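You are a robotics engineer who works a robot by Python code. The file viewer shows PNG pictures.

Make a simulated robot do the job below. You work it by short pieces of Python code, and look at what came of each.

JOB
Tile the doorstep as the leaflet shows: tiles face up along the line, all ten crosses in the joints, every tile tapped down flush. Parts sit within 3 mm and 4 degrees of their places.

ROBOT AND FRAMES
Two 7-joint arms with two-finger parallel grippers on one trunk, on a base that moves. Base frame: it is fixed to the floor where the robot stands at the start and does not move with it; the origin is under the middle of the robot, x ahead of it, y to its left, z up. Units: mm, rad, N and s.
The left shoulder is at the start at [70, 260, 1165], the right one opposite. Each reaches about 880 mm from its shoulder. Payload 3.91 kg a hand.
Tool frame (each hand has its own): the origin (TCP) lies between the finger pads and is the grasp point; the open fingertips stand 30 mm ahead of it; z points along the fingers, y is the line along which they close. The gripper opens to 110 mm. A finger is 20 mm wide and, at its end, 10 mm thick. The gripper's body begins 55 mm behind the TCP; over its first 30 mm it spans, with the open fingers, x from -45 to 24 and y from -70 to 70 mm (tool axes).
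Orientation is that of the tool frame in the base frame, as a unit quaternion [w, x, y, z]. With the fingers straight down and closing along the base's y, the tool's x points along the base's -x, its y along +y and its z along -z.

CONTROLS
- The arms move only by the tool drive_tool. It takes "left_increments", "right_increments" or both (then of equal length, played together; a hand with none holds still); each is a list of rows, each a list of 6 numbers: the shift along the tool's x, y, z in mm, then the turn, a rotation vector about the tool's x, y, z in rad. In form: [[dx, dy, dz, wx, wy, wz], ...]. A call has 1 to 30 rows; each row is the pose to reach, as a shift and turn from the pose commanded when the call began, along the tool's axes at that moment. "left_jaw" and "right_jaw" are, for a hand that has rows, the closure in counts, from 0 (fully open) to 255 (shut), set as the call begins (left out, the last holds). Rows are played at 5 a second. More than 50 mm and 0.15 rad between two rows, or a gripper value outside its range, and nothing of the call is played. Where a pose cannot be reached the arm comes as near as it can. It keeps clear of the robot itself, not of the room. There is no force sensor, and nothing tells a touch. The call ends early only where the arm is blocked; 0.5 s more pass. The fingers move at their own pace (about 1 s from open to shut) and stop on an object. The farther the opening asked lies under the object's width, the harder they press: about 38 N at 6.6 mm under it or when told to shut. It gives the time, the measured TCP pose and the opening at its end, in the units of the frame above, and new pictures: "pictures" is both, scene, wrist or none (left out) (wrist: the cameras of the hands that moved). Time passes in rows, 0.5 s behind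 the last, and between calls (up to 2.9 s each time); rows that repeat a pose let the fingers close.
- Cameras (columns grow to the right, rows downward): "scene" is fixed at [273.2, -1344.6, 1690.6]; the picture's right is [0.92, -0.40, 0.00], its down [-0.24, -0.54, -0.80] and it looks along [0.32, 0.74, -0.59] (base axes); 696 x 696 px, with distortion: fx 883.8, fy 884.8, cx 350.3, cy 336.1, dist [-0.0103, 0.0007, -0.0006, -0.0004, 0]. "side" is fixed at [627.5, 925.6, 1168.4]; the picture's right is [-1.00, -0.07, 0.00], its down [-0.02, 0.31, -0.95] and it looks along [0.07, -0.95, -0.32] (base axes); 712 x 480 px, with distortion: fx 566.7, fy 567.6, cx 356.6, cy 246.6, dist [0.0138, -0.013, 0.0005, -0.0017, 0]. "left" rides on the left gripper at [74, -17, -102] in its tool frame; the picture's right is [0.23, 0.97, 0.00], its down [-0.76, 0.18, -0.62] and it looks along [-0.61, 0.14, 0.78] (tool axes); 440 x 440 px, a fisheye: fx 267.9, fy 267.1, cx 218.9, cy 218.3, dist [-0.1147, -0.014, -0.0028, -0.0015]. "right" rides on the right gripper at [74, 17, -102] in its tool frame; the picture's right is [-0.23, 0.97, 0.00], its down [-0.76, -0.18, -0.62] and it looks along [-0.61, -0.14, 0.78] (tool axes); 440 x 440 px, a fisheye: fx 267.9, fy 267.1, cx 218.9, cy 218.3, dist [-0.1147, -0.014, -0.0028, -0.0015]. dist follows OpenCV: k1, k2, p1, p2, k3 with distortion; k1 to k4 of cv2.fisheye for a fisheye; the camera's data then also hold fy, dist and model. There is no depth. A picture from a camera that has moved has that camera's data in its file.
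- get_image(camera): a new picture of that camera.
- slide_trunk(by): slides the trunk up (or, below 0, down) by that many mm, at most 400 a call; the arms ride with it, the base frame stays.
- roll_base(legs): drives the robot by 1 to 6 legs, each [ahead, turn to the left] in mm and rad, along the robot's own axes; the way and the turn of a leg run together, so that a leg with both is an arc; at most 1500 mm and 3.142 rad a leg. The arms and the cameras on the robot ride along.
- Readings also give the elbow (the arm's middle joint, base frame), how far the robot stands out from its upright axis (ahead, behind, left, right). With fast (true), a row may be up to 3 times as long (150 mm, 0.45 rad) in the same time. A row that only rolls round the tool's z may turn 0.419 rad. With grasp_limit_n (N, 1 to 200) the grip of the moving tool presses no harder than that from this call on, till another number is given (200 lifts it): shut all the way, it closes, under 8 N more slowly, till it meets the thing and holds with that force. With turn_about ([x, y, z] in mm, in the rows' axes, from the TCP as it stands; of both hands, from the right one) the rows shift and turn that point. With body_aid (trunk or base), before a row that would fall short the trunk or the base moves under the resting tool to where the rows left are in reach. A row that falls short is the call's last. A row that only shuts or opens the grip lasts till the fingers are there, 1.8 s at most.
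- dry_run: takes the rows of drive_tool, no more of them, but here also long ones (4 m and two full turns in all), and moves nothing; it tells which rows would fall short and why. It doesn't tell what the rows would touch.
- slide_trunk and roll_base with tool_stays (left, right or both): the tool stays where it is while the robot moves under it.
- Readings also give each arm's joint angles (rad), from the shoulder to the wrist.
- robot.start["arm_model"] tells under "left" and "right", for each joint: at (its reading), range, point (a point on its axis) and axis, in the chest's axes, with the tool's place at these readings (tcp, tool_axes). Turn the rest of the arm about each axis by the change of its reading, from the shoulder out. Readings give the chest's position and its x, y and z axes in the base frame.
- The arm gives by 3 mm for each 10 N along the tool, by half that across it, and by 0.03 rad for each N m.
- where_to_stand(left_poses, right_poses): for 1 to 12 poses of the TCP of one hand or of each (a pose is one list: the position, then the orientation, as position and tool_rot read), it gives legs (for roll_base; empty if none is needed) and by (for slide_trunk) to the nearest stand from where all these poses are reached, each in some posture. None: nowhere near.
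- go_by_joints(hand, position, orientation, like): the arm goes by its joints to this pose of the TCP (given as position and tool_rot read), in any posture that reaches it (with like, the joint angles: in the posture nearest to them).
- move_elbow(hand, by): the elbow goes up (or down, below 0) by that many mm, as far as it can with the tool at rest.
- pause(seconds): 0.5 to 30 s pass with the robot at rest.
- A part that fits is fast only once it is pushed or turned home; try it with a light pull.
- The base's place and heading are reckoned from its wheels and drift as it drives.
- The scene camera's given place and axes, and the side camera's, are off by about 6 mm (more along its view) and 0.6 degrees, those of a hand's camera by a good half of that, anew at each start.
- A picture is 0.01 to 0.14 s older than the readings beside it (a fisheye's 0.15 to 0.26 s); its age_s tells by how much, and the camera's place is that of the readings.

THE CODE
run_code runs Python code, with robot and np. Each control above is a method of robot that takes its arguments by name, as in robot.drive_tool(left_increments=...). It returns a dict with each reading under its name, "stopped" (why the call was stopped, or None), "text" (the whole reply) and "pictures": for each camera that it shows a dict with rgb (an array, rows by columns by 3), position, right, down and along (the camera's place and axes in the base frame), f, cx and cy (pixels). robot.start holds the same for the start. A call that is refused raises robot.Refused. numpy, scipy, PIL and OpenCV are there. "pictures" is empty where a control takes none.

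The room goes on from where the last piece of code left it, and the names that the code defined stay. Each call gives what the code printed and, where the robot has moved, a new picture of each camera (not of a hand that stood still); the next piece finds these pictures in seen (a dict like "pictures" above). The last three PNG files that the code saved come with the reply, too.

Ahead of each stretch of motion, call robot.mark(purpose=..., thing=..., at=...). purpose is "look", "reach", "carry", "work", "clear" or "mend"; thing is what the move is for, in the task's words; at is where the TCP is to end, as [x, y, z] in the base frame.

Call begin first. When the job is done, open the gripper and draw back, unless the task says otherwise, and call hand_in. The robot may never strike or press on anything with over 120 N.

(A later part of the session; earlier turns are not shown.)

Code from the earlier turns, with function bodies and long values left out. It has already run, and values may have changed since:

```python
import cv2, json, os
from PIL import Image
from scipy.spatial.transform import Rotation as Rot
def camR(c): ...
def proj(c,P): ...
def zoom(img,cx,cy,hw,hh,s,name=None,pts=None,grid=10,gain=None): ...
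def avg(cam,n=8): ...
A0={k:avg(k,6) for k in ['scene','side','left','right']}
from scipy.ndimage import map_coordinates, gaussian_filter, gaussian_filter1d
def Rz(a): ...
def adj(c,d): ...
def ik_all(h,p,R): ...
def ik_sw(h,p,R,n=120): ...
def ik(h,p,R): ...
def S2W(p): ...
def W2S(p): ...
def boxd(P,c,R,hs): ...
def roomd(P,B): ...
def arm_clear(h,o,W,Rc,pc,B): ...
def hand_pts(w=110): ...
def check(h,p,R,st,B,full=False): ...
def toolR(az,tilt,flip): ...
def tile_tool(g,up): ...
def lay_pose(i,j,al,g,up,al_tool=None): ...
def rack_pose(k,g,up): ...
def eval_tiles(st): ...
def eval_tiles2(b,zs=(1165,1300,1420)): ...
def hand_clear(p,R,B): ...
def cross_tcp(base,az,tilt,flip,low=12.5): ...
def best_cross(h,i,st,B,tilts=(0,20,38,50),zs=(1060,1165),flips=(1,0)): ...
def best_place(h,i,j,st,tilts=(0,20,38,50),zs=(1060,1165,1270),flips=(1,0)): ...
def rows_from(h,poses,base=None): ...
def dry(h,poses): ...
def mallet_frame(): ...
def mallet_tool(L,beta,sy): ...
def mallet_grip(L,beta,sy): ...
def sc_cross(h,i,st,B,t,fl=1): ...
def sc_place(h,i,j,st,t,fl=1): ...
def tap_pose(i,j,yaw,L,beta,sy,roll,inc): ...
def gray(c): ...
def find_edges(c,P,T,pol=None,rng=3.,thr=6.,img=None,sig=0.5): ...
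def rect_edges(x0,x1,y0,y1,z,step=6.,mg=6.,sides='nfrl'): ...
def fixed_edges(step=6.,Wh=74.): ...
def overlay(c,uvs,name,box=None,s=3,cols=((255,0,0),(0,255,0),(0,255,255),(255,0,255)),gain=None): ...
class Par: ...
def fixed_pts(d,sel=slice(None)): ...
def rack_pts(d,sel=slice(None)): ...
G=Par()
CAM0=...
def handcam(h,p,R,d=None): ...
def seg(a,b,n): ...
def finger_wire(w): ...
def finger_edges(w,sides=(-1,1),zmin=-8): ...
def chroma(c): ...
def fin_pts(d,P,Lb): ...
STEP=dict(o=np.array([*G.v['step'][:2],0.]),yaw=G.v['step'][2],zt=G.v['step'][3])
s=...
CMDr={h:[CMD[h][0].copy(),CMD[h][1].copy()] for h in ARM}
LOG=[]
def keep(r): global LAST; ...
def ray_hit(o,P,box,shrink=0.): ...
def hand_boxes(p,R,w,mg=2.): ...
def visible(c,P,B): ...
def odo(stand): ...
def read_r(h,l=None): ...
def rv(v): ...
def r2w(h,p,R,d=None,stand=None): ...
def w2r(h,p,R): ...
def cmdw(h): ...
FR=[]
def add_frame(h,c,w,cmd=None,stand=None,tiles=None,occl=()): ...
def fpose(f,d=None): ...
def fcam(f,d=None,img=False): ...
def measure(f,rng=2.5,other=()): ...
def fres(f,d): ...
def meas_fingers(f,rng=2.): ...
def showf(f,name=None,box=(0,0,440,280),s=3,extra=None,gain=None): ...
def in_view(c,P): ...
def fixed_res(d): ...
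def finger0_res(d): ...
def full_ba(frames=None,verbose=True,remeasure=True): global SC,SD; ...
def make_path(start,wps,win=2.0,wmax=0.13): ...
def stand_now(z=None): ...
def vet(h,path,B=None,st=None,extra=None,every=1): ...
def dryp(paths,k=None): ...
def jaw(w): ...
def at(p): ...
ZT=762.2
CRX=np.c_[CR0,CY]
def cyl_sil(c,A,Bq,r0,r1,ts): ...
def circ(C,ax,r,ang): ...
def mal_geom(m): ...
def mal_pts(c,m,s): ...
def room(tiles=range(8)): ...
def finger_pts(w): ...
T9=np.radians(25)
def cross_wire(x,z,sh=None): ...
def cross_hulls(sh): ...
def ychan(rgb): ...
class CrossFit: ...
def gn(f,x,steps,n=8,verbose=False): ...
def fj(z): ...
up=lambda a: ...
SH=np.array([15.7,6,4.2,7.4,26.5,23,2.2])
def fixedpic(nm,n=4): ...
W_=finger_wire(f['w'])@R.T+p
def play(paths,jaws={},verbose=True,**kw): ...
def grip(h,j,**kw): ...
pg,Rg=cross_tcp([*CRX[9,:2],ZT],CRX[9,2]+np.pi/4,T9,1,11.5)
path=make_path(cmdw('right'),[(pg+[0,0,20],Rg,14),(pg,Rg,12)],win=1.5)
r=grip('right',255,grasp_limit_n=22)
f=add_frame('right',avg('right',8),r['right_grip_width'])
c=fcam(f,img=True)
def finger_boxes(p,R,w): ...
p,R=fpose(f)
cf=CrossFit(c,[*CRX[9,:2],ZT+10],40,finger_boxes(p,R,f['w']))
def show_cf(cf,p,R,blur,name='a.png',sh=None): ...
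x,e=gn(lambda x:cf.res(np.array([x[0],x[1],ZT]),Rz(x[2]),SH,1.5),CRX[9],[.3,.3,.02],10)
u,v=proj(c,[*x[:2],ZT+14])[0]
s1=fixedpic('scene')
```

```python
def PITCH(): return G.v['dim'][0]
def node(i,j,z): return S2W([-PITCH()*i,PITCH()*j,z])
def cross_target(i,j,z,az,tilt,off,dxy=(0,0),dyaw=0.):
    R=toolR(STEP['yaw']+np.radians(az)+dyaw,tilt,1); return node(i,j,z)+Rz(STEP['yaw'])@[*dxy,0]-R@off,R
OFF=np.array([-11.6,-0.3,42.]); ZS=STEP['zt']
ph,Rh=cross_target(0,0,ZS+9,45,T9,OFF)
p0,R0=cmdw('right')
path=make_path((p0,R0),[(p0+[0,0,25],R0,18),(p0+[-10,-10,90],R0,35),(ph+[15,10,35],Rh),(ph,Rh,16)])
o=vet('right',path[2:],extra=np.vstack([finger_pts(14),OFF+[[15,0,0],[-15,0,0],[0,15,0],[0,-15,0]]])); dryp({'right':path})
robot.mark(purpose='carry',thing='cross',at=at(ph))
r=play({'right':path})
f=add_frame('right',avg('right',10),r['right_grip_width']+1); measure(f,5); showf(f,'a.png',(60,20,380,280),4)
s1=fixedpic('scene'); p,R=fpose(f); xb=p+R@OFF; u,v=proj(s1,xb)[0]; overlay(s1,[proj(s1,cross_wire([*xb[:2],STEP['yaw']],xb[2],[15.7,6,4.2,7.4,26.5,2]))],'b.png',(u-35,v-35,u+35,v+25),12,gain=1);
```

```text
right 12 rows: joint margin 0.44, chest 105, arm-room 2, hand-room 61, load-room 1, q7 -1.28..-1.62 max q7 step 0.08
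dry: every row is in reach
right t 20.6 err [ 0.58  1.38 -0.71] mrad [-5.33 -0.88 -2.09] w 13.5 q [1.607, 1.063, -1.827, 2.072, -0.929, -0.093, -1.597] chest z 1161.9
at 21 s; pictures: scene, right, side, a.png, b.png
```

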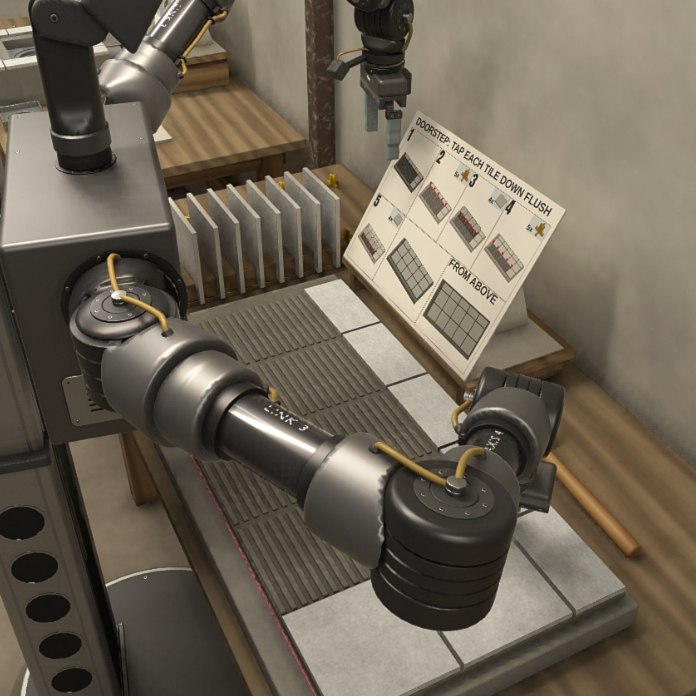

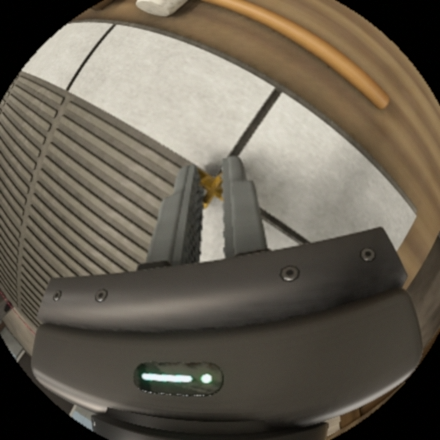

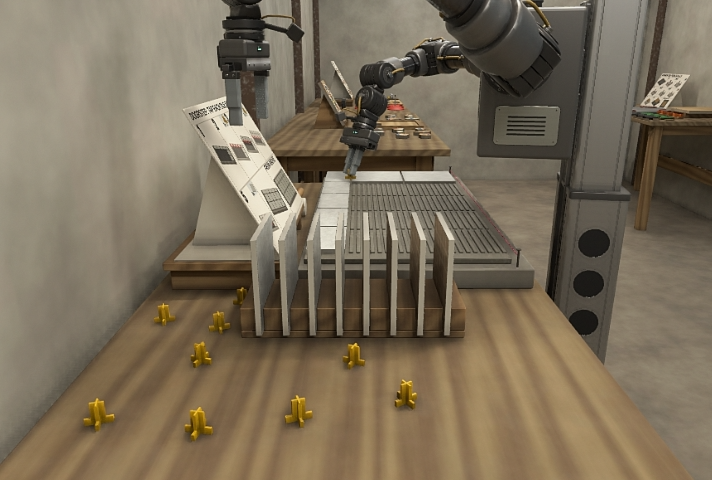

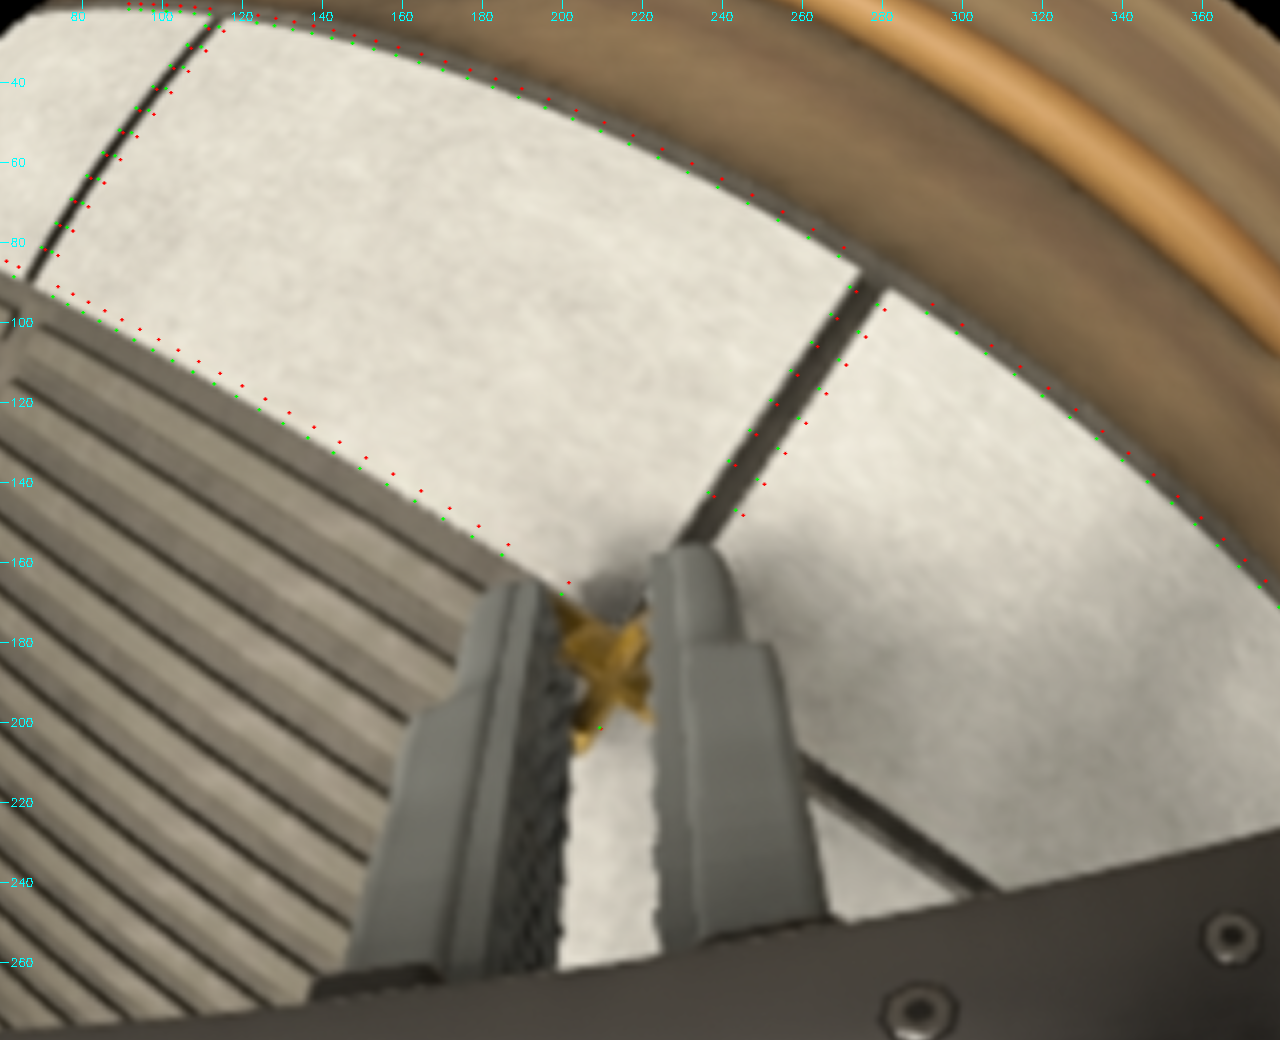

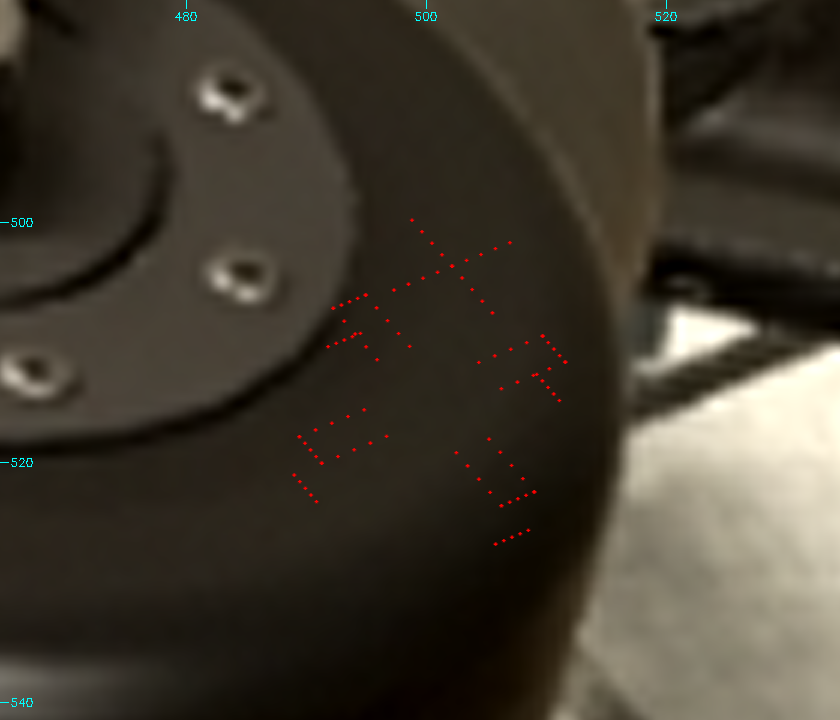

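```python
def fused(f):
    l=LOG[f['log']]; h=f['h']; p1,R1=read_r(h,l); po,a=odo(l['stand']); c=f['c']
    R2=Rz(-a)@camR(c).T@CAM0[h]['R']; p2=Rz(-a)@(np.array(c['position'])-[*po,0])-R2@CAM0[h]['p']; p0,R0=f['cmd']
    return p1-p0,p2-p0,Rot.from_matrix(R1@R0.T).as_rotvec(),Rot.from_matrix(R2@R0.T).as_rotvec()
FR[0]['log']=FR[1]['log']=0
for f in FR: print(f['h'],np.r_[fused(f)[0],fused(f)[1]],np.r_[fused(f)[2],fused(f)[3]]*1000)
def set_prior(f):
    a,b,c_,d_=fused(f); Rs=Rz(G.v['st%d'%f['stand']][2]); m=np.r_[Rs@(0.3*a+0.3*b),Rs@(0.42*c_+0.42*d_)]
    G.add(f['key'],m,[.5,.5,.5,.0015,.0015,.0015])
for f in FR: set_prior(f)
_add=add_frame
def add_frame(*a,**k):
    f=_add(*a,**k); set_prior(f); return f
def local(f,rngs=(4,2.5,2)):
    "free fit of this picture's pose alone"
    m,s=G.pri[f['key']]; G.pri[f['key']]=(m,np.array([2,2,1.2,.003,.003,.003]))
    for rg in rngs: measure(f,rg); G.solve(lambda d:fres(f,d),[f['key']])
    out=G.v[f['key']].copy(); print('local',out[:3],out[3:]*1000,'sd',G.sd[f['key']][:3],'rms %.2f n %d'%(G.rms,f['E'][0].sum()+f['E'][3].sum())); G.pri[f['key']]=(m,s); return out
f=FR[-1]; local(f); meas_fingers(FR[4]); full_ba()
```

```text
left [ 0.3  -0.1  -0.3   0.8  -0.51  0.28] [ 2.    0.1   0.2   0.04  0.33 -1.39]
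right [ 1.   -0.9   0.   -0.15 -1.19 -1.21] [ 1.4  -2.   -0.3  -2.19 -0.82 -1.63]
left [-1.04 -0.   -1.4   1.21 -0.63 -0.27] [-0.    0.1   1.84 -0.14 -3.03  0.8 ]
right [-1.18  0.88  0.8  -0.36 -0.85 -1.02] [-0.6   0.   -0.66  0.26 -1.33 -1.2 ]
right [ 0.11  0.38 -0.29  0.13 -1.4  -1.  ] [0.44 3.14 2.29 1.13 4.88 0.75]
right [-0.5   1.28 -0.3  -1.46 -0.54 -2.  ] [ 1.24  1.82 -1.19  0.63  4.69 -1.07]
right [ 0.58  1.38 -0.71  0.52  0.06 -1.34] [-5.33 -0.88 -2.09 -5.97  1.74 -3.41]
local [ 2.04 -0.79  0.11] [-6.42 -0.2  -2.16] sd [0.2  0.15 0.33] rms 0.32 n 121
dim [155.2634 149.7176  74.5998   8.3082   0.0957] [0.1943 0.1903 0.1045 0.0448 0.1487]
rack [549.3716  84.4501   0.0694 922.0844  40.0402] [0.2991 1.0108 0.0006 0.2809 0.0515]
scene [ 5.8534 -0.5859  0.6131  0.0034  0.001   0.0074] [0.6745 0.8137 1.1342 0.0002 0.0003 0.0001]
side [-5.462   1.6252 -1.1959  0.0037 -0.0016  0.0025] [0.3885 2.0704 0.6872 0.0003 0.0006 0.0002]
mleft [ 1.4719 -2.517  -4.603   0.0071 -0.0015  0.0035] [0.4334 0.3289 0.4863 0.0019 0.0023 0.0019]
mright [-3.5546  2.9433  2.1107 -0.0028  0.0003  0.0031] [0.3771 0.22   0.2903 0.0012 0.0017 0.0014]
round [ 0.87   -0.2198  0.7486] [0.2874 0.6023 0.2603]
z0 [2.9812] [0.7657]
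tilt [-0.0009  0.0007] [0.0011 0.0014]
cleft [-0.3275 -0.1527  0.1491 -0.0002 -0.0002  0.0001] [0.6304 0.6242 0.617  0.001  0.001  0.001 ]
cright [ 0.3051  0.1145 -0.0906 -0.0003 -0.     -0.    ] [0.631  0.6188 0.6146 0.0009 0.0009 0.001 ]
biasleft [0.1837 0.2865] [0.0448 0.0503]
biasright [ 0.0764 -0.    ] [0.0243 0.3   ]
st0 [-1.0595 -1.8346  0.008 ] [1.0319 1.8345 0.0019]
st1 [ 316.0509 -347.116    -0.128 ] [0.6934 0.9924 0.0015]
f0 [ 0.3858 -0.1088  0.2341  0.0005 -0.0002  0.0003] 
f1 [ 0.1966 -0.716  -0.4042  0.0006 -0.0005 -0.0013] 
f2 [-0.2147 -0.3153 -0.6638 -0.0006 -0.001   0.0001] 
f3 [-0.3145  0.6356 -0.3765 -0.0004 -0.0006 -0.0007] 
f4 [-0.0679 -0.3194 -0.1939  0.0015  0.0037  0.0015] 
f5 [-0.5552  0.2957 -0.6906  0.0011  0.0026 -0.0009] 
f6 [ 0.5741 -0.0558 -0.5014 -0.0054  0.0006 -0.0023] 
rms 0.40590593250667484
at 21 s; pictures: none, as the robot has not moved
```

```python
local(f,(2,))
c=fcam(f,img=True); p,R=fpose(f)
def cross_edges3d(sh=None):
    L,hf,t,Ls,H,H1,tt=SH if sh is None else sh; E=[]
    for k in range(4):
        Rk=Rz(k*np.pi/2)
        for s in(-1,1):
            for a,b in(([t/2,s*t/2,0],[L,s*t/2,0]),([Ls,s*t/2,hf],[L,s*t/2,hf]),([L,s*t/2,0],[L,s*t/2,hf]),([Ls,s*t/2,hf],[Ls,s*t/2,H1]),([tt/2,s*tt/2,H],[Ls,s*tt/2,H]),([t/2,s*t/2,H1],[Ls,s*t/2,H1])): E.append(seg(a,b,12)@Rk.T)
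        for z in(0,hf): E.append(seg([L,-t/2,z],[L,t/2,z],5)@Rk.T)
    return np.vstack(E)
def vis_cross(c,P,pb,Rb,occl):
    o=(c['position']-pb)@Rb; D=P-o; ok=np.ones(len(P),bool)
    for N,b,lb in cross_hulls(SH):
        dn=D@N.T; dn[np.abs(dn)<1e-9]=1e-9; t=(b-0.02-N@o)/dn; tn=np.where(dn<0,t,-1e9).max(1); tf=np.where(dn>0,t,1e9).min(1); ok&=~((tn<tf)&(tn<0.999))
    return ok&visible(c,P@Rb.T+pb,occl)
CE=cross_edges3d()
def held_pose(p,R,off,tilt,dyaw=0.):
    return p+R@off,R@toolR(0,tilt,1).T@Rz(np.pi/4+dyaw)
pb,Rb=held_pose(p,R,OFF,T9); print(W2S(pb),Rot.from_matrix(Rz(-STEP['yaw']-np.pi/2)@Rb).as_rotvec())
ok=vis_cross(c,CE,pb,Rb,finger_boxes(p,R,f['w'])); u,v=proj(c,pb+[0,0,10])[0]
bl=dict(c); bl['rgb']=np.repeat(c['rgb'][...,2:],3,2)
Image.fromarray(np.hstack([overlay(c,[proj(c,CE[ok]@Rb.T+pb)],None,(u-22,v-28,u+22,v+28),15,gain=1),overlay(bl,[proj(c,CE[ok]@Rb.T+pb)],None,(u-22,v-28,u+22,v+28),15,gain=1)])).save('a.png')
zoom(c['rgb'],round(u),round(v),22,28,15,'b.png',gain=1);
```

```text
local [ 0.54 -0.03 -0.42] [-6.    0.31 -2.45] sd [0.19 0.14 0.33] rms 0.29 n 121
[  1.65  -1.28 829.47] [ 0.    0.01 -0.  ]
at 21 s; pictures: a.png, b.png
```

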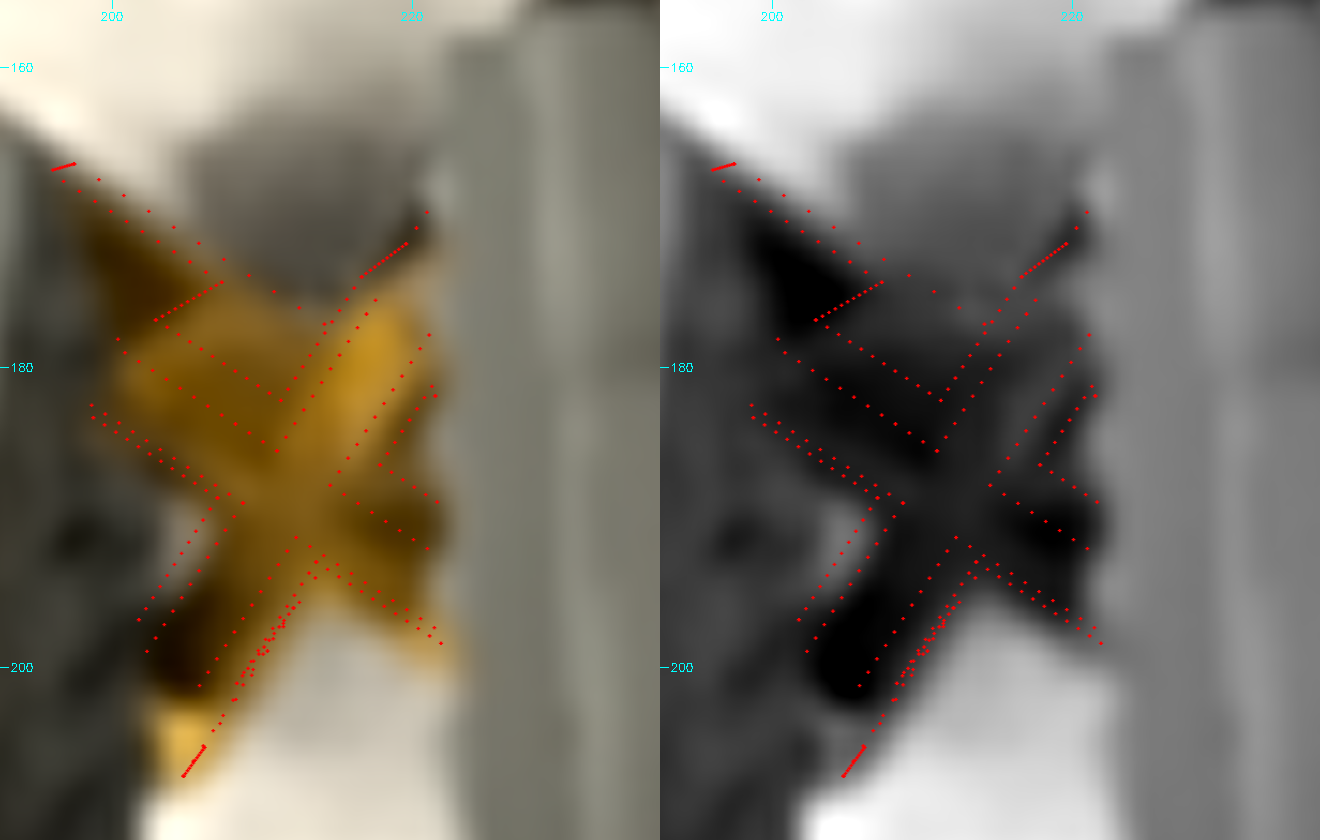

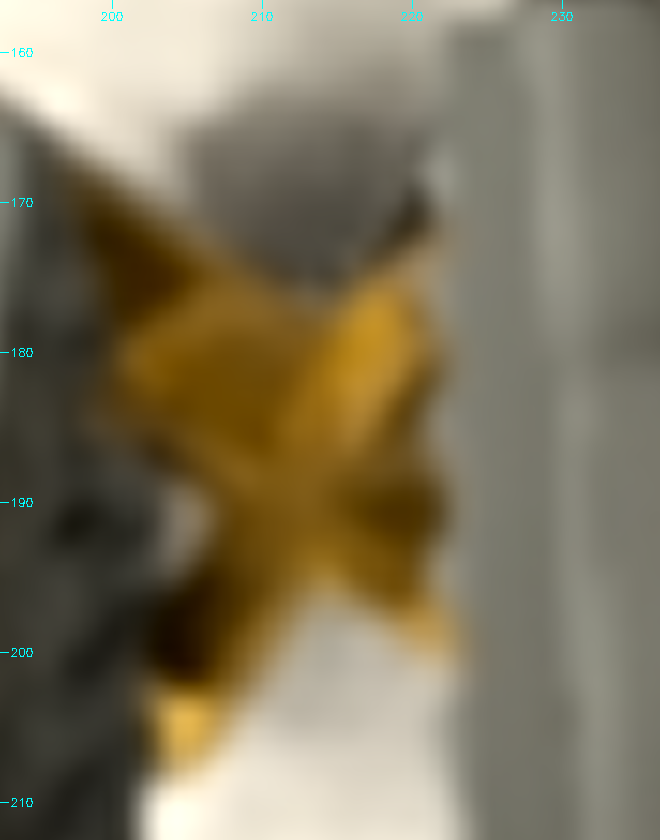

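```python
import matplotlib; matplotlib.use('Agg'); import matplotlib.pyplot as plt
def profile(c,P0,dirv,along,s,n=7):
    out=0
    for a in np.linspace(-1,1,n):
        uv=proj(c,P0+s[:,None]*dirv+a*along); out=out+np.stack([map_coordinates(c['rgb'][...,k].astype(float),[uv[:,1],uv[:,0]],order=3) for k in range(3)],1)/n
    return out
fig,ax=plt.subplots(2,3,figsize=(15,9)); s=np.linspace(-7,7,141); ax=ax.ravel()
c4=fcam(FR[4],img=True)
for k in range(4):
    Rk=Rz(CRX[9,2]+k*np.pi/2); pr=profile(c4,np.array([*CRX[9,:2],ZT+6])+Rk[:,0]*12,Rk[:,1],Rk[:,0]*1.5,s)
    for j,col in enumerate('rgb'): ax[k].plot(s,pr[:,j],col)
    ax[k].grid(); ax[k].set_xticks(range(-7,8))
Rs=Rz(STEP['yaw'])
for k,(P0,d1,d2) in enumerate([(S2W([45,0,ZS]),Rs[:,1],Rs[:,0]*15),(S2W([0,-45,ZS]),Rs[:,0],Rs[:,1]*10)]):
    pr=profile(c,P0,d1,d2,s,21); ax[4+k].plot(s,pr.mean(1)); ax[4+k].grid(); ax[4+k].set_xticks(range(-7,8))
plt.tight_layout(); plt.savefig('a.png',dpi=85); plt.close()
```

```text
Traceback (most recent call last):
  File "code40", line 2, in <module>
    import matplotlib; matplotlib.use('Agg'); import matplotlib.pyplot as plt
    ^^^^^^^^^^^^^^^^^
ModuleNotFoundError: No module named 'matplotlib'
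at 21 s; pictures: none, as the robot has not moved
```

```python
def profile(c,P0,dirv,along,s,n=7):
    out=0
    for a in np.linspace(-1,1,n):
        uv=proj(c,P0+s[:,None]*dirv+a*along); out=out+np.stack([map_coordinates(c['rgb'][...,k].astype(float),[uv[:,1],uv[:,0]],order=3) for k in range(3)],1)/n
    return out
def plot(s,pr,W=440,H=330,ymax=256):
    im=np.full((H,W,3),255,np.uint8); X=lambda x:(x-s[0])/(s[-1]-s[0])*(W-1)
    for x in range(int(np.ceil(s[0])),int(s[-1])+1): cv2.line(im,(int(X(x)),0),(int(X(x)),H),(215,215,215),1); cv2.putText(im,str(x),(int(X(x))-6,H-4),0,0.35,(0,0,0),1)
    for j,col in zip(range(pr.shape[1]),((220,0,0),(0,150,0),(0,0,220))): cv2.polylines(im,[np.c_[X(s),H-1-pr[:,j]/ymax*H].round().astype(np.int32)],False,col,1,cv2.LINE_AA)
    return im
s=np.linspace(-7,7,141); ims=[]
c4=fcam(FR[4],img=True)
for k in range(4):
    Rk=Rz(CRX[9,2]+k*np.pi/2); ims.append(plot(s,profile(c4,np.array([*CRX[9,:2],ZT+6])+Rk[:,0]*12,Rk[:,1],Rk[:,0]*1.5,s)))
Rs=Rz(STEP['yaw'])
for k,(P0,d1,d2) in enumerate([(S2W([45,0,ZS]),Rs[:,1],Rs[:,0]*15),(S2W([0,-45,ZS]),Rs[:,0],Rs[:,1]*10)]):
    pr=profile(c,P0,d1,d2,s,21); ims.append(plot(s,pr)); g=np.gradient(pr.mean(1),s); print(s[g.argmin()],s[g.argmax()])
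Image.fromarray(np.vstack([np.hstack(ims[:3]),np.hstack(ims[3:])])).save('a.png')
```

```text
-2.7 2.700000000000001
-3.0999999999999996 2.5
at 21 s; pictures: a.png
```

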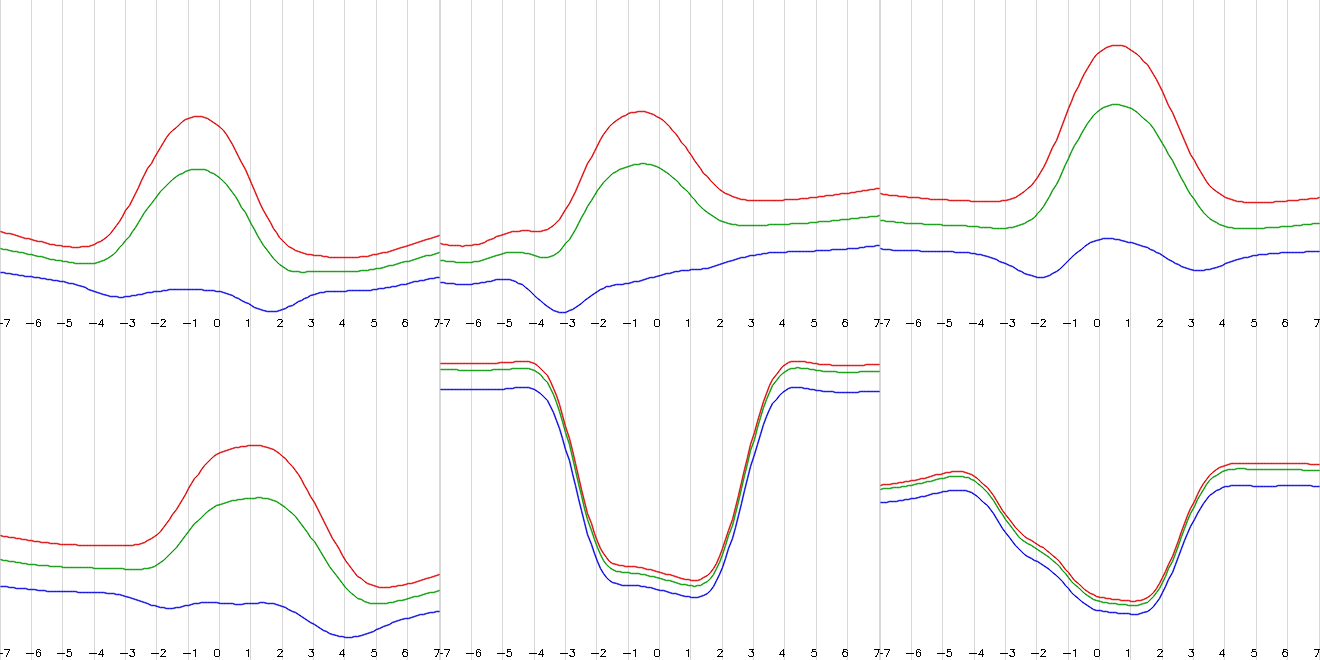

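```python
SH=np.array([15.7,6,4.7,7.4,26.5,23,2.2]); CE=cross_edges3d()
OFF=OFF+R.T@(Rz(STEP['yaw'])@np.array([-0.4,-0.1,0])); print(OFF)
def cross_err(f,off,tilt,i,j):
    p,R=fpose(f); pb,Rb=held_pose(p,R,off,tilt); e=(pb-node(i,j,0))@Rz(STEP['yaw']); a=Rz(-STEP['yaw'])@Rb
    yaw=(np.arctan2(a[1,0],a[0,0])+np.pi/4)%(np.pi/2)-np.pi/4; print('cross at',e,'yaw %.2f deg'%np.degrees(yaw),'lean',np.degrees(a[:2,2])); return e,yaw
def nudge(h,d,pivot=None,dyaw=0.):
    p,R=cmdw(h); Rk=Rz(dyaw); pv=p if pivot is None else pivot
    return Rk@(p-pv)+pv+Rz(STEP['yaw'])@np.array(d,float),Rk@R
e,yaw=cross_err(f,OFF,T9,0,0)
p1,R1=nudge('right',[-e[0],-e[1],ZS+1.8-e[2]],node(0,0,ZS),-yaw)
robot.mark(purpose='carry',thing='cross',at=at(p1-[0,0,10]))
r=play({'right':make_path(cmdw('right'),[(p1,R1,4)],win=1)})
f=add_frame('right',avg('right',10),r['right_grip_width']+1); local(f); e,yaw=cross_err(f,OFF,T9,0,0)
def show_held(f,off,tilt,name='a.png'):
    c=fcam(f,img=True); p,R=fpose(f); pb,Rb=held_pose(p,R,off,tilt); ok=vis_cross(c,CE,pb,Rb,finger_boxes(p,R,f['w'])); u,v=proj(c,pb+[0,0,10])[0].round()
    P=fixed_pts(G.v)
    Image.fromarray(np.hstack([overlay(c,[proj(c,CE[ok]@Rb.T+pb),proj(c,P[in_view(c,P)])],None,(u-26,v-32,u+26,v+32),12,gain=1),zoom(c['rgb'],u,v,26,32,12,gain=1)])).save(name)
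show_held(f,OFF,T9)
```

```text
[-11.92  -0.51  41.85]
cross at [  1.25  -1.38 829.47] yaw -0.06 deg lean [0.02 0.4 ]
right t 21.5 err [-0.69  1.6   0.02] mrad [-4.05 -0.07 -0.98] w 13.5 q [1.59, 1.063, -1.831, 2.073, -0.916, -0.108, -1.604] chest z 1162.0
local [-0.72 -0.22  0.2 ] [-6.79  0.58 -2.8 ] sd [0.17 0.13 0.31] rms 0.29 n 120
cross at [ -1.28  -0.14 822.96] yaw -0.02 deg lean [0.04 0.44]
at 22 s; pictures: scene, right, side, a.png
```

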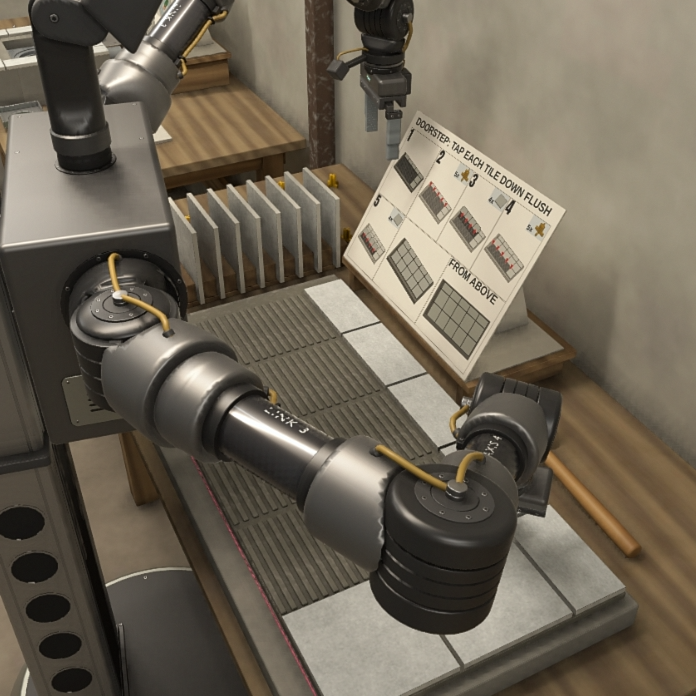

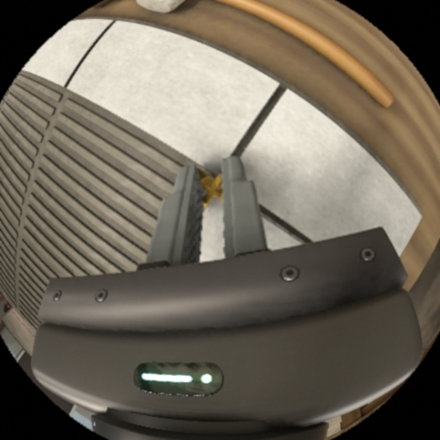

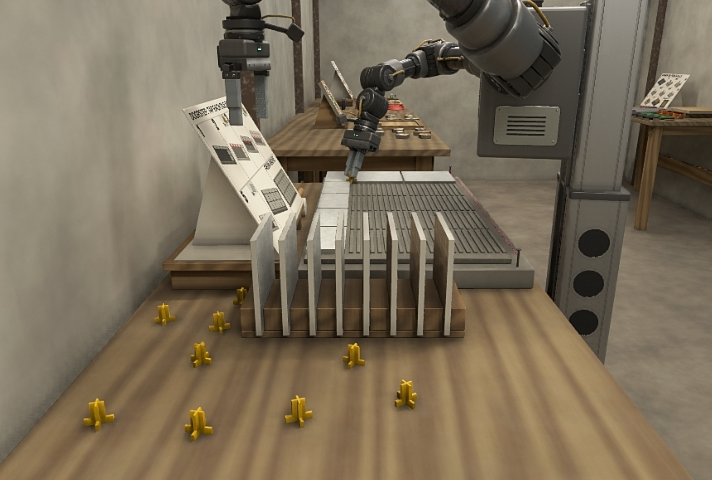

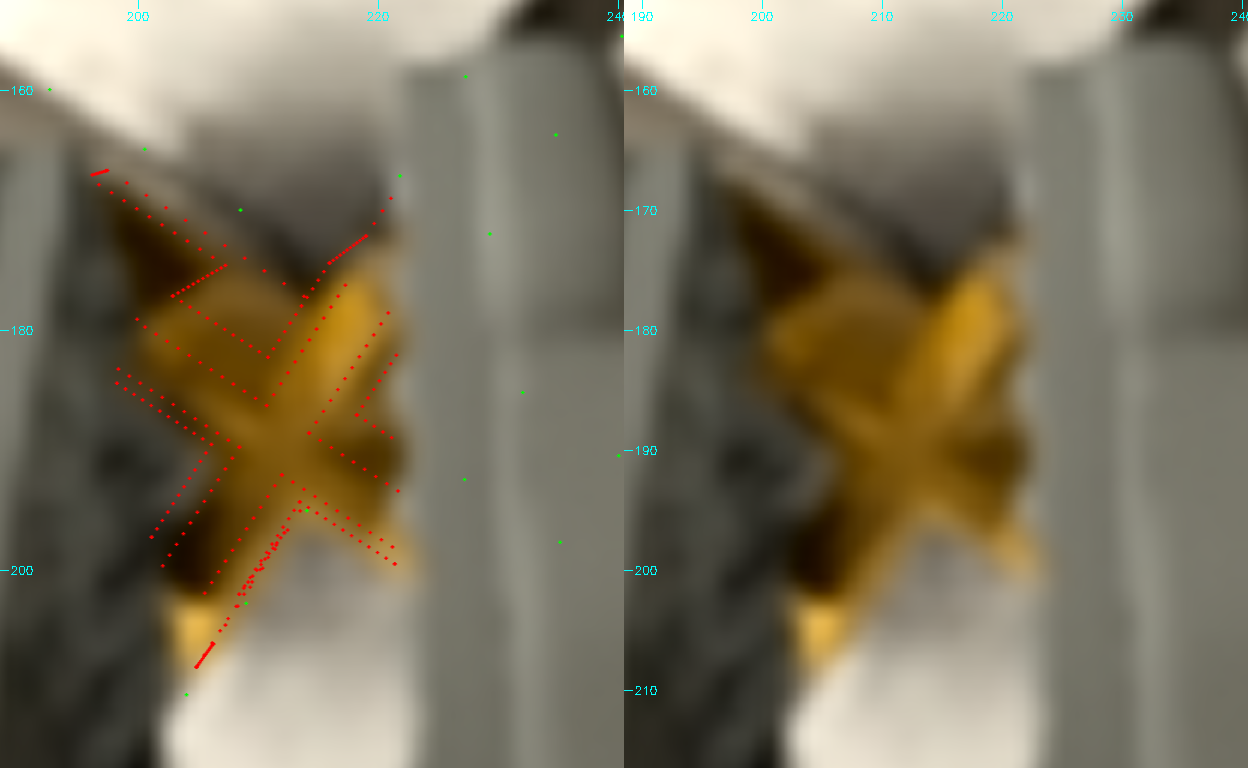

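```python
p1,R1=nudge('right',[-e[0]+0.2,-e[1],ZS-3-e[2]])
r=play({'right':make_path(cmdw('right'),[(p1,R1,1.6)],win=0.5)})
f=add_frame('right',avg('right',10),r['right_grip_width']+1); local(f); e,yaw=cross_err(f,OFF,T9,0,0); show_held(f,OFF,T9)
```

```text
right t 22.5 err [-1.68  1.42  5.33] mrad [-4.43 -3.13 -0.74] w 13.5 q [1.587, 1.063, -1.831, 2.07, -0.913, -0.108, -1.607] chest z 1162.2
local [-2.33 -0.01  4.61] [-6.39 -1.45 -2.53] sd [0.17 0.13 0.31] rms 0.25 n 119
cross at [ -1.3    0.33 821.97] yaw -0.00 deg lean [-0.08  0.42]
at 23 s; pictures: scene, side, a.png
```

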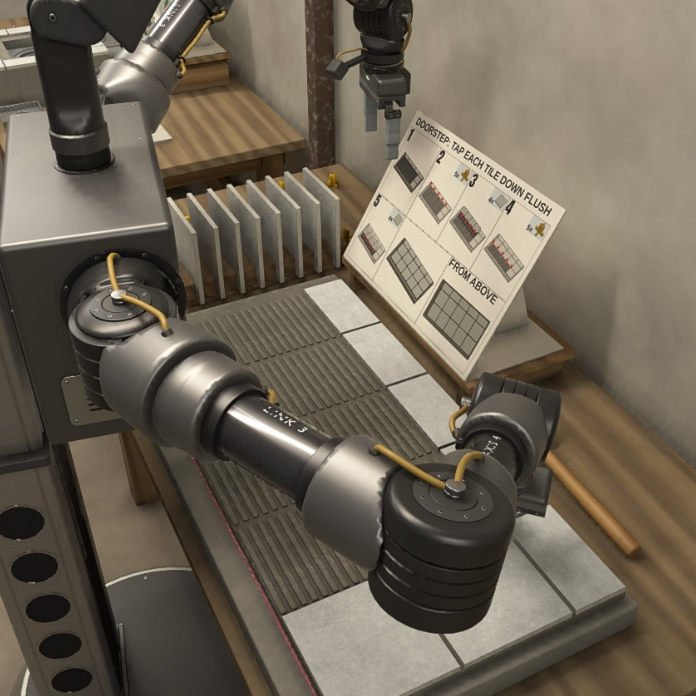

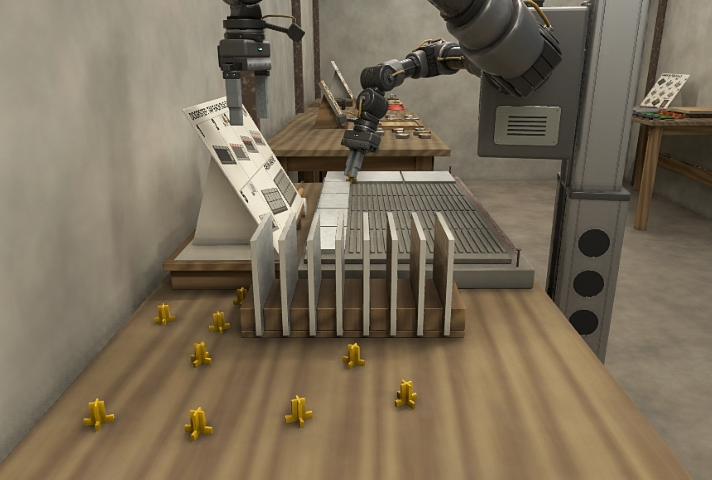

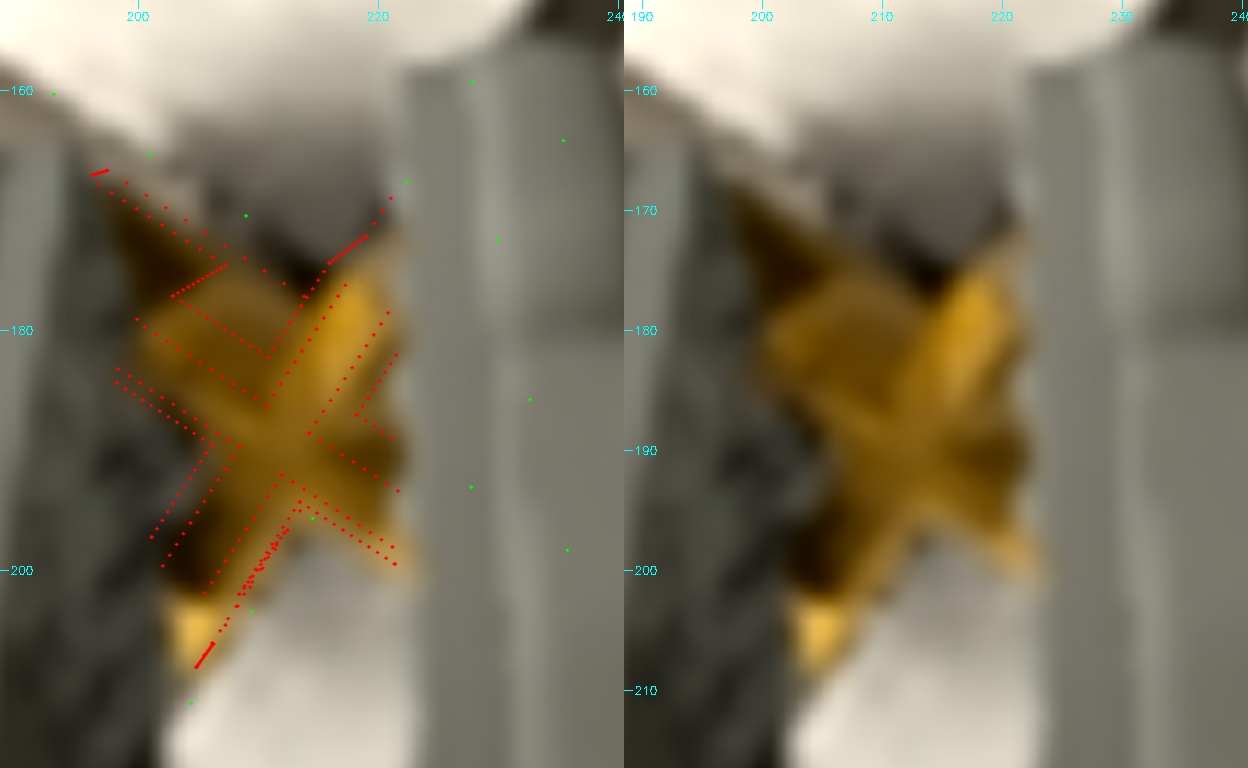

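```python
OFF=OFF+R.T@np.array([0,0,-1.4])
pc,Rc=cmdw('right'); Rs=Rz(STEP['yaw'])
path=[(pc+Rs@np.array(d),Rc) for d in[(0,0,2.2),(0,-0.1,3.6),(0.1,-0.3,3.8),(0.2,0.,3.6),(0.1,0,2.5),(0,0,1.2),(0,0,0.3)]]
r=play({'right':path})
f=add_frame('right',avg('right',10),r['right_grip_width']+1); local(f); e,yaw=cross_err(f,OFF,T9,0,0); show_held(f,OFF,T9)
```

```text
right t 24.0 err [-2.03  0.9   4.83] mrad [-4.43 -3.13 -0.73] w 13.5 q [1.585, 1.061, -1.829, 2.068, -0.915, -0.106, -1.609] chest z 1162.1
local [-1.71  0.07  4.34] [-5.92 -1.75 -2.16] sd [0.18 0.13 0.32] rms 0.28 n 117
cross at [ -0.66   0.39 820.6 ] yaw 0.02 deg lean [-0.1  0.4]
at 24 s; pictures: scene, side, a.png
```

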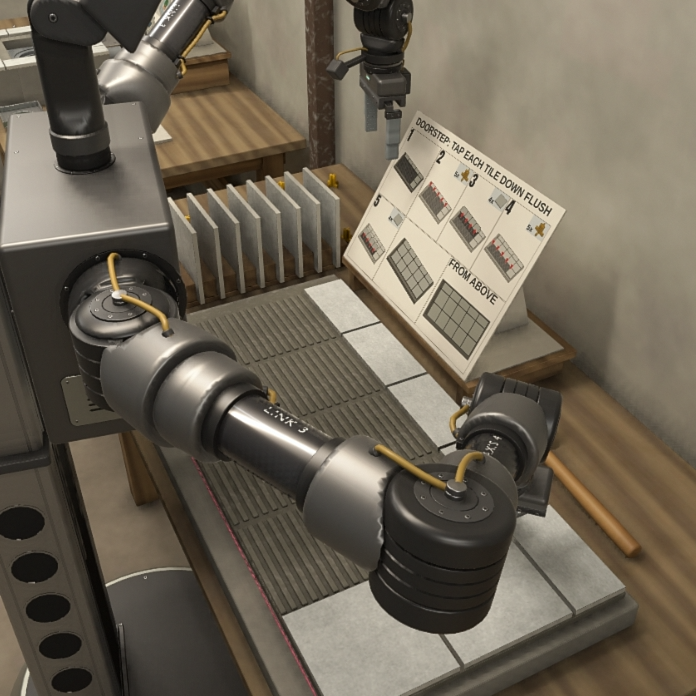

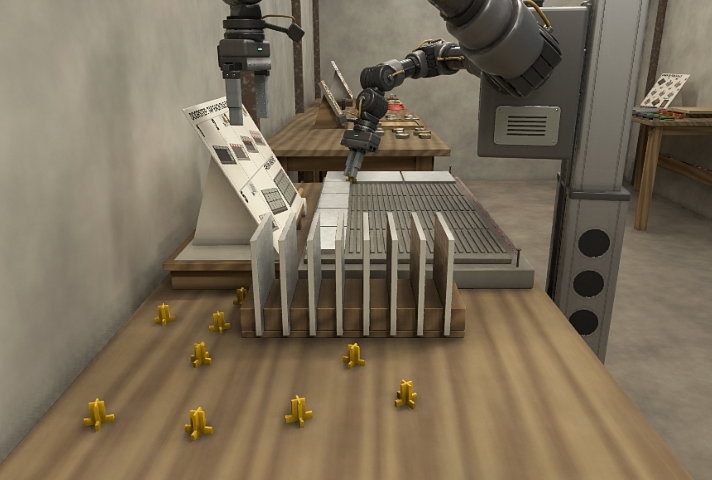

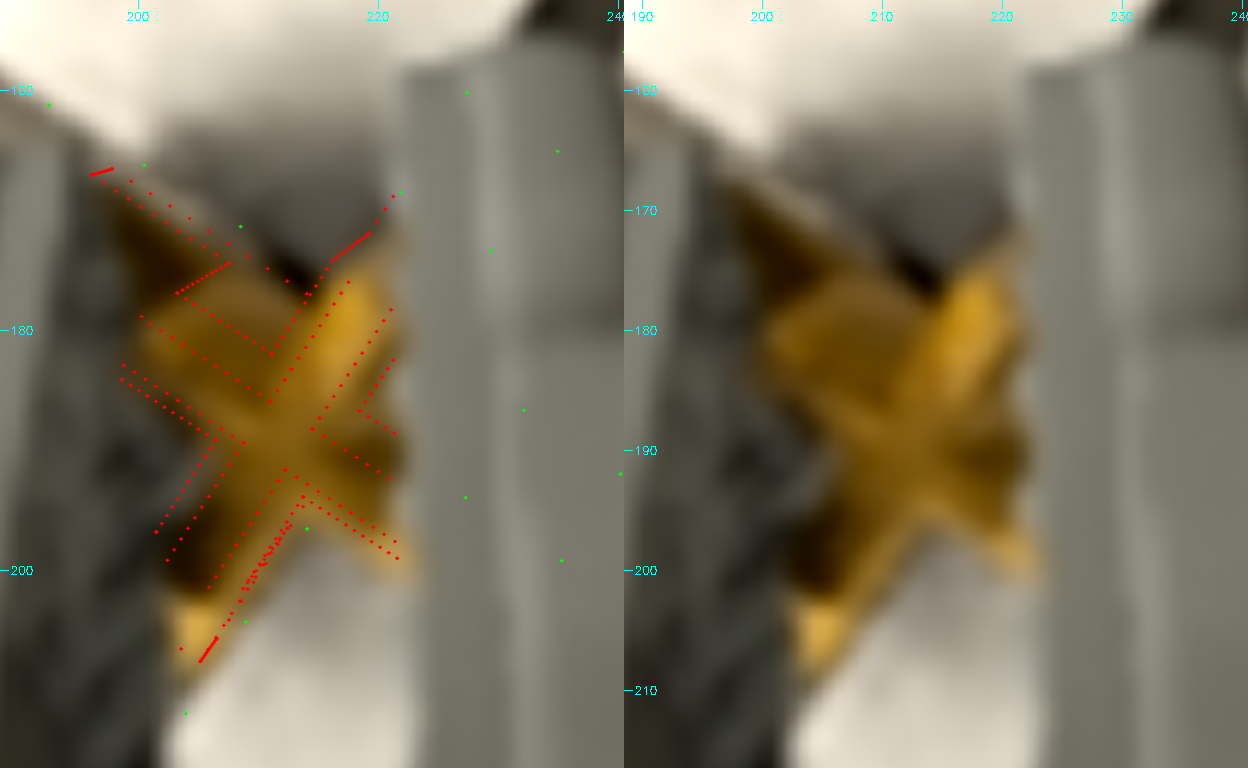

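```python
OFF=OFF+R.T@(Rs@np.array([-0.25,0,0]))
pc,Rc=cmdw('right')
path=[(pc+Rs@np.array(d),Rc) for d in[(0,0,3),(0.2,-0.3,5.0),(0.3,-0.35,5.0)]]
r=play({'right':path})
f=add_frame('right',avg('right',10),r['right_grip_width']+1); local(f); e,yaw=cross_err(f,OFF,T9,0,0); show_held(f,OFF,T9)
```

```text
right t 24.8 err [-1.99  0.75 -0.07] mrad [-0.51  1.64  0.6 ] w 13.5 q [1.587, 1.063, -1.826, 2.066, -0.916, -0.101, -1.609] chest z 1162.2
local [-1.84  0.2  -0.36] [-3.93  1.69 -1.09] sd [0.18 0.13 0.32] rms 0.26 n 118
cross at [ -0.89   0.28 820.9 ] yaw 0.08 deg lean [0.09 0.27]
at 25 s; pictures: scene, side, a.png
```

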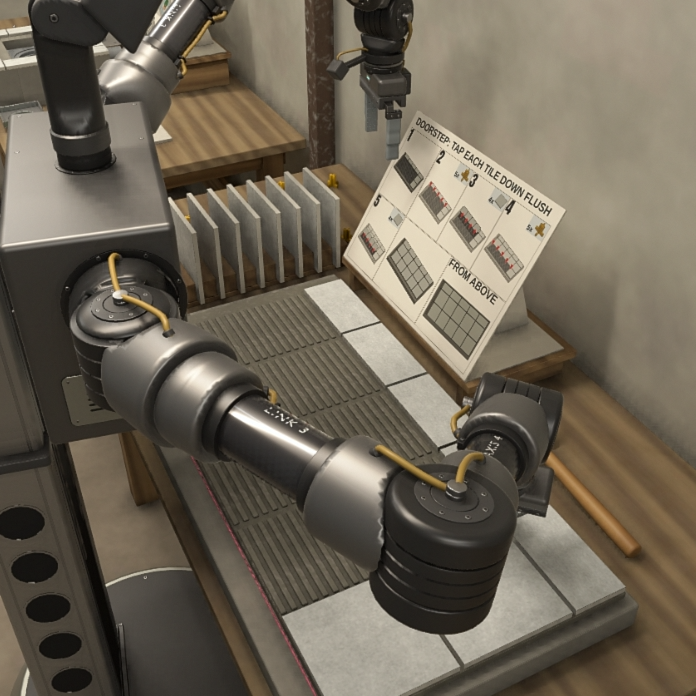

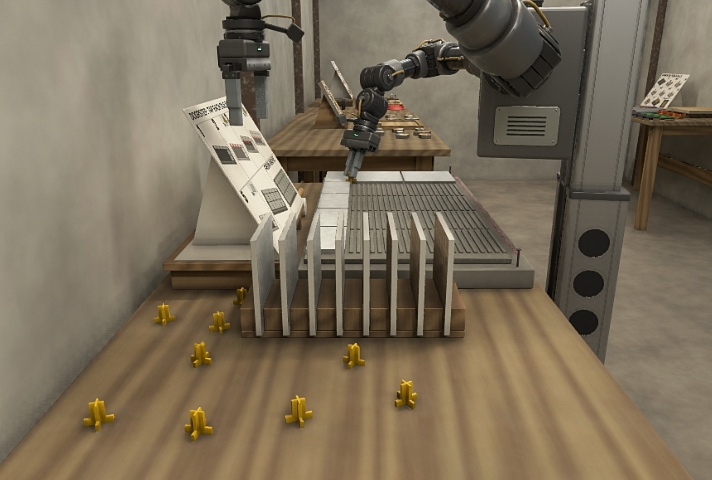

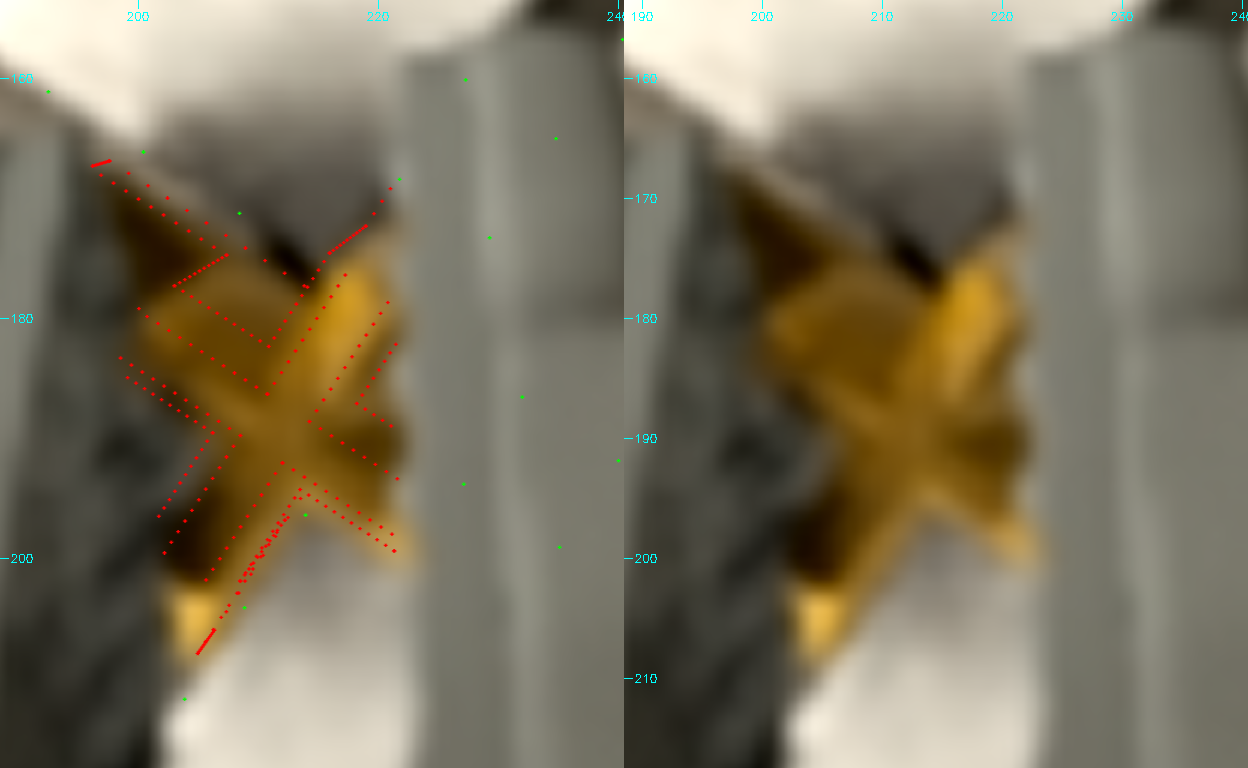

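```python
pc,Rc=cmdw('right')
path=[(pc+Rs@np.array(d),Rc) for d in[(0.5,-0.3,0),(1.0,-0.5,-0.3),(1.2,-0.5,-0.9),(1.3,-0.5,-1.6)]]
r=play({'right':path})
f=add_frame('right',avg('right',10),r['right_grip_width']+1); local(f); e,yaw=cross_err(f,OFF,T9,0,0); show_held(f,OFF,T9)
```

```text
right t 25.8 err [-0.56 -1.16  1.73] mrad [-0.51  1.64  0.61] w 13.5 q [1.585, 1.063, -1.826, 2.059, -0.916, -0.096, -1.616] chest z 1162.4
local [-1.9  -1.18  1.18] [-2.89  2.05 -0.26] sd [0.18 0.13 0.32] rms 0.23 n 117
cross at [  0.24  -1.53 820.84] yaw 0.13 deg lean [0.11 0.21]
at 26 s; pictures: scene, side, a.png
```

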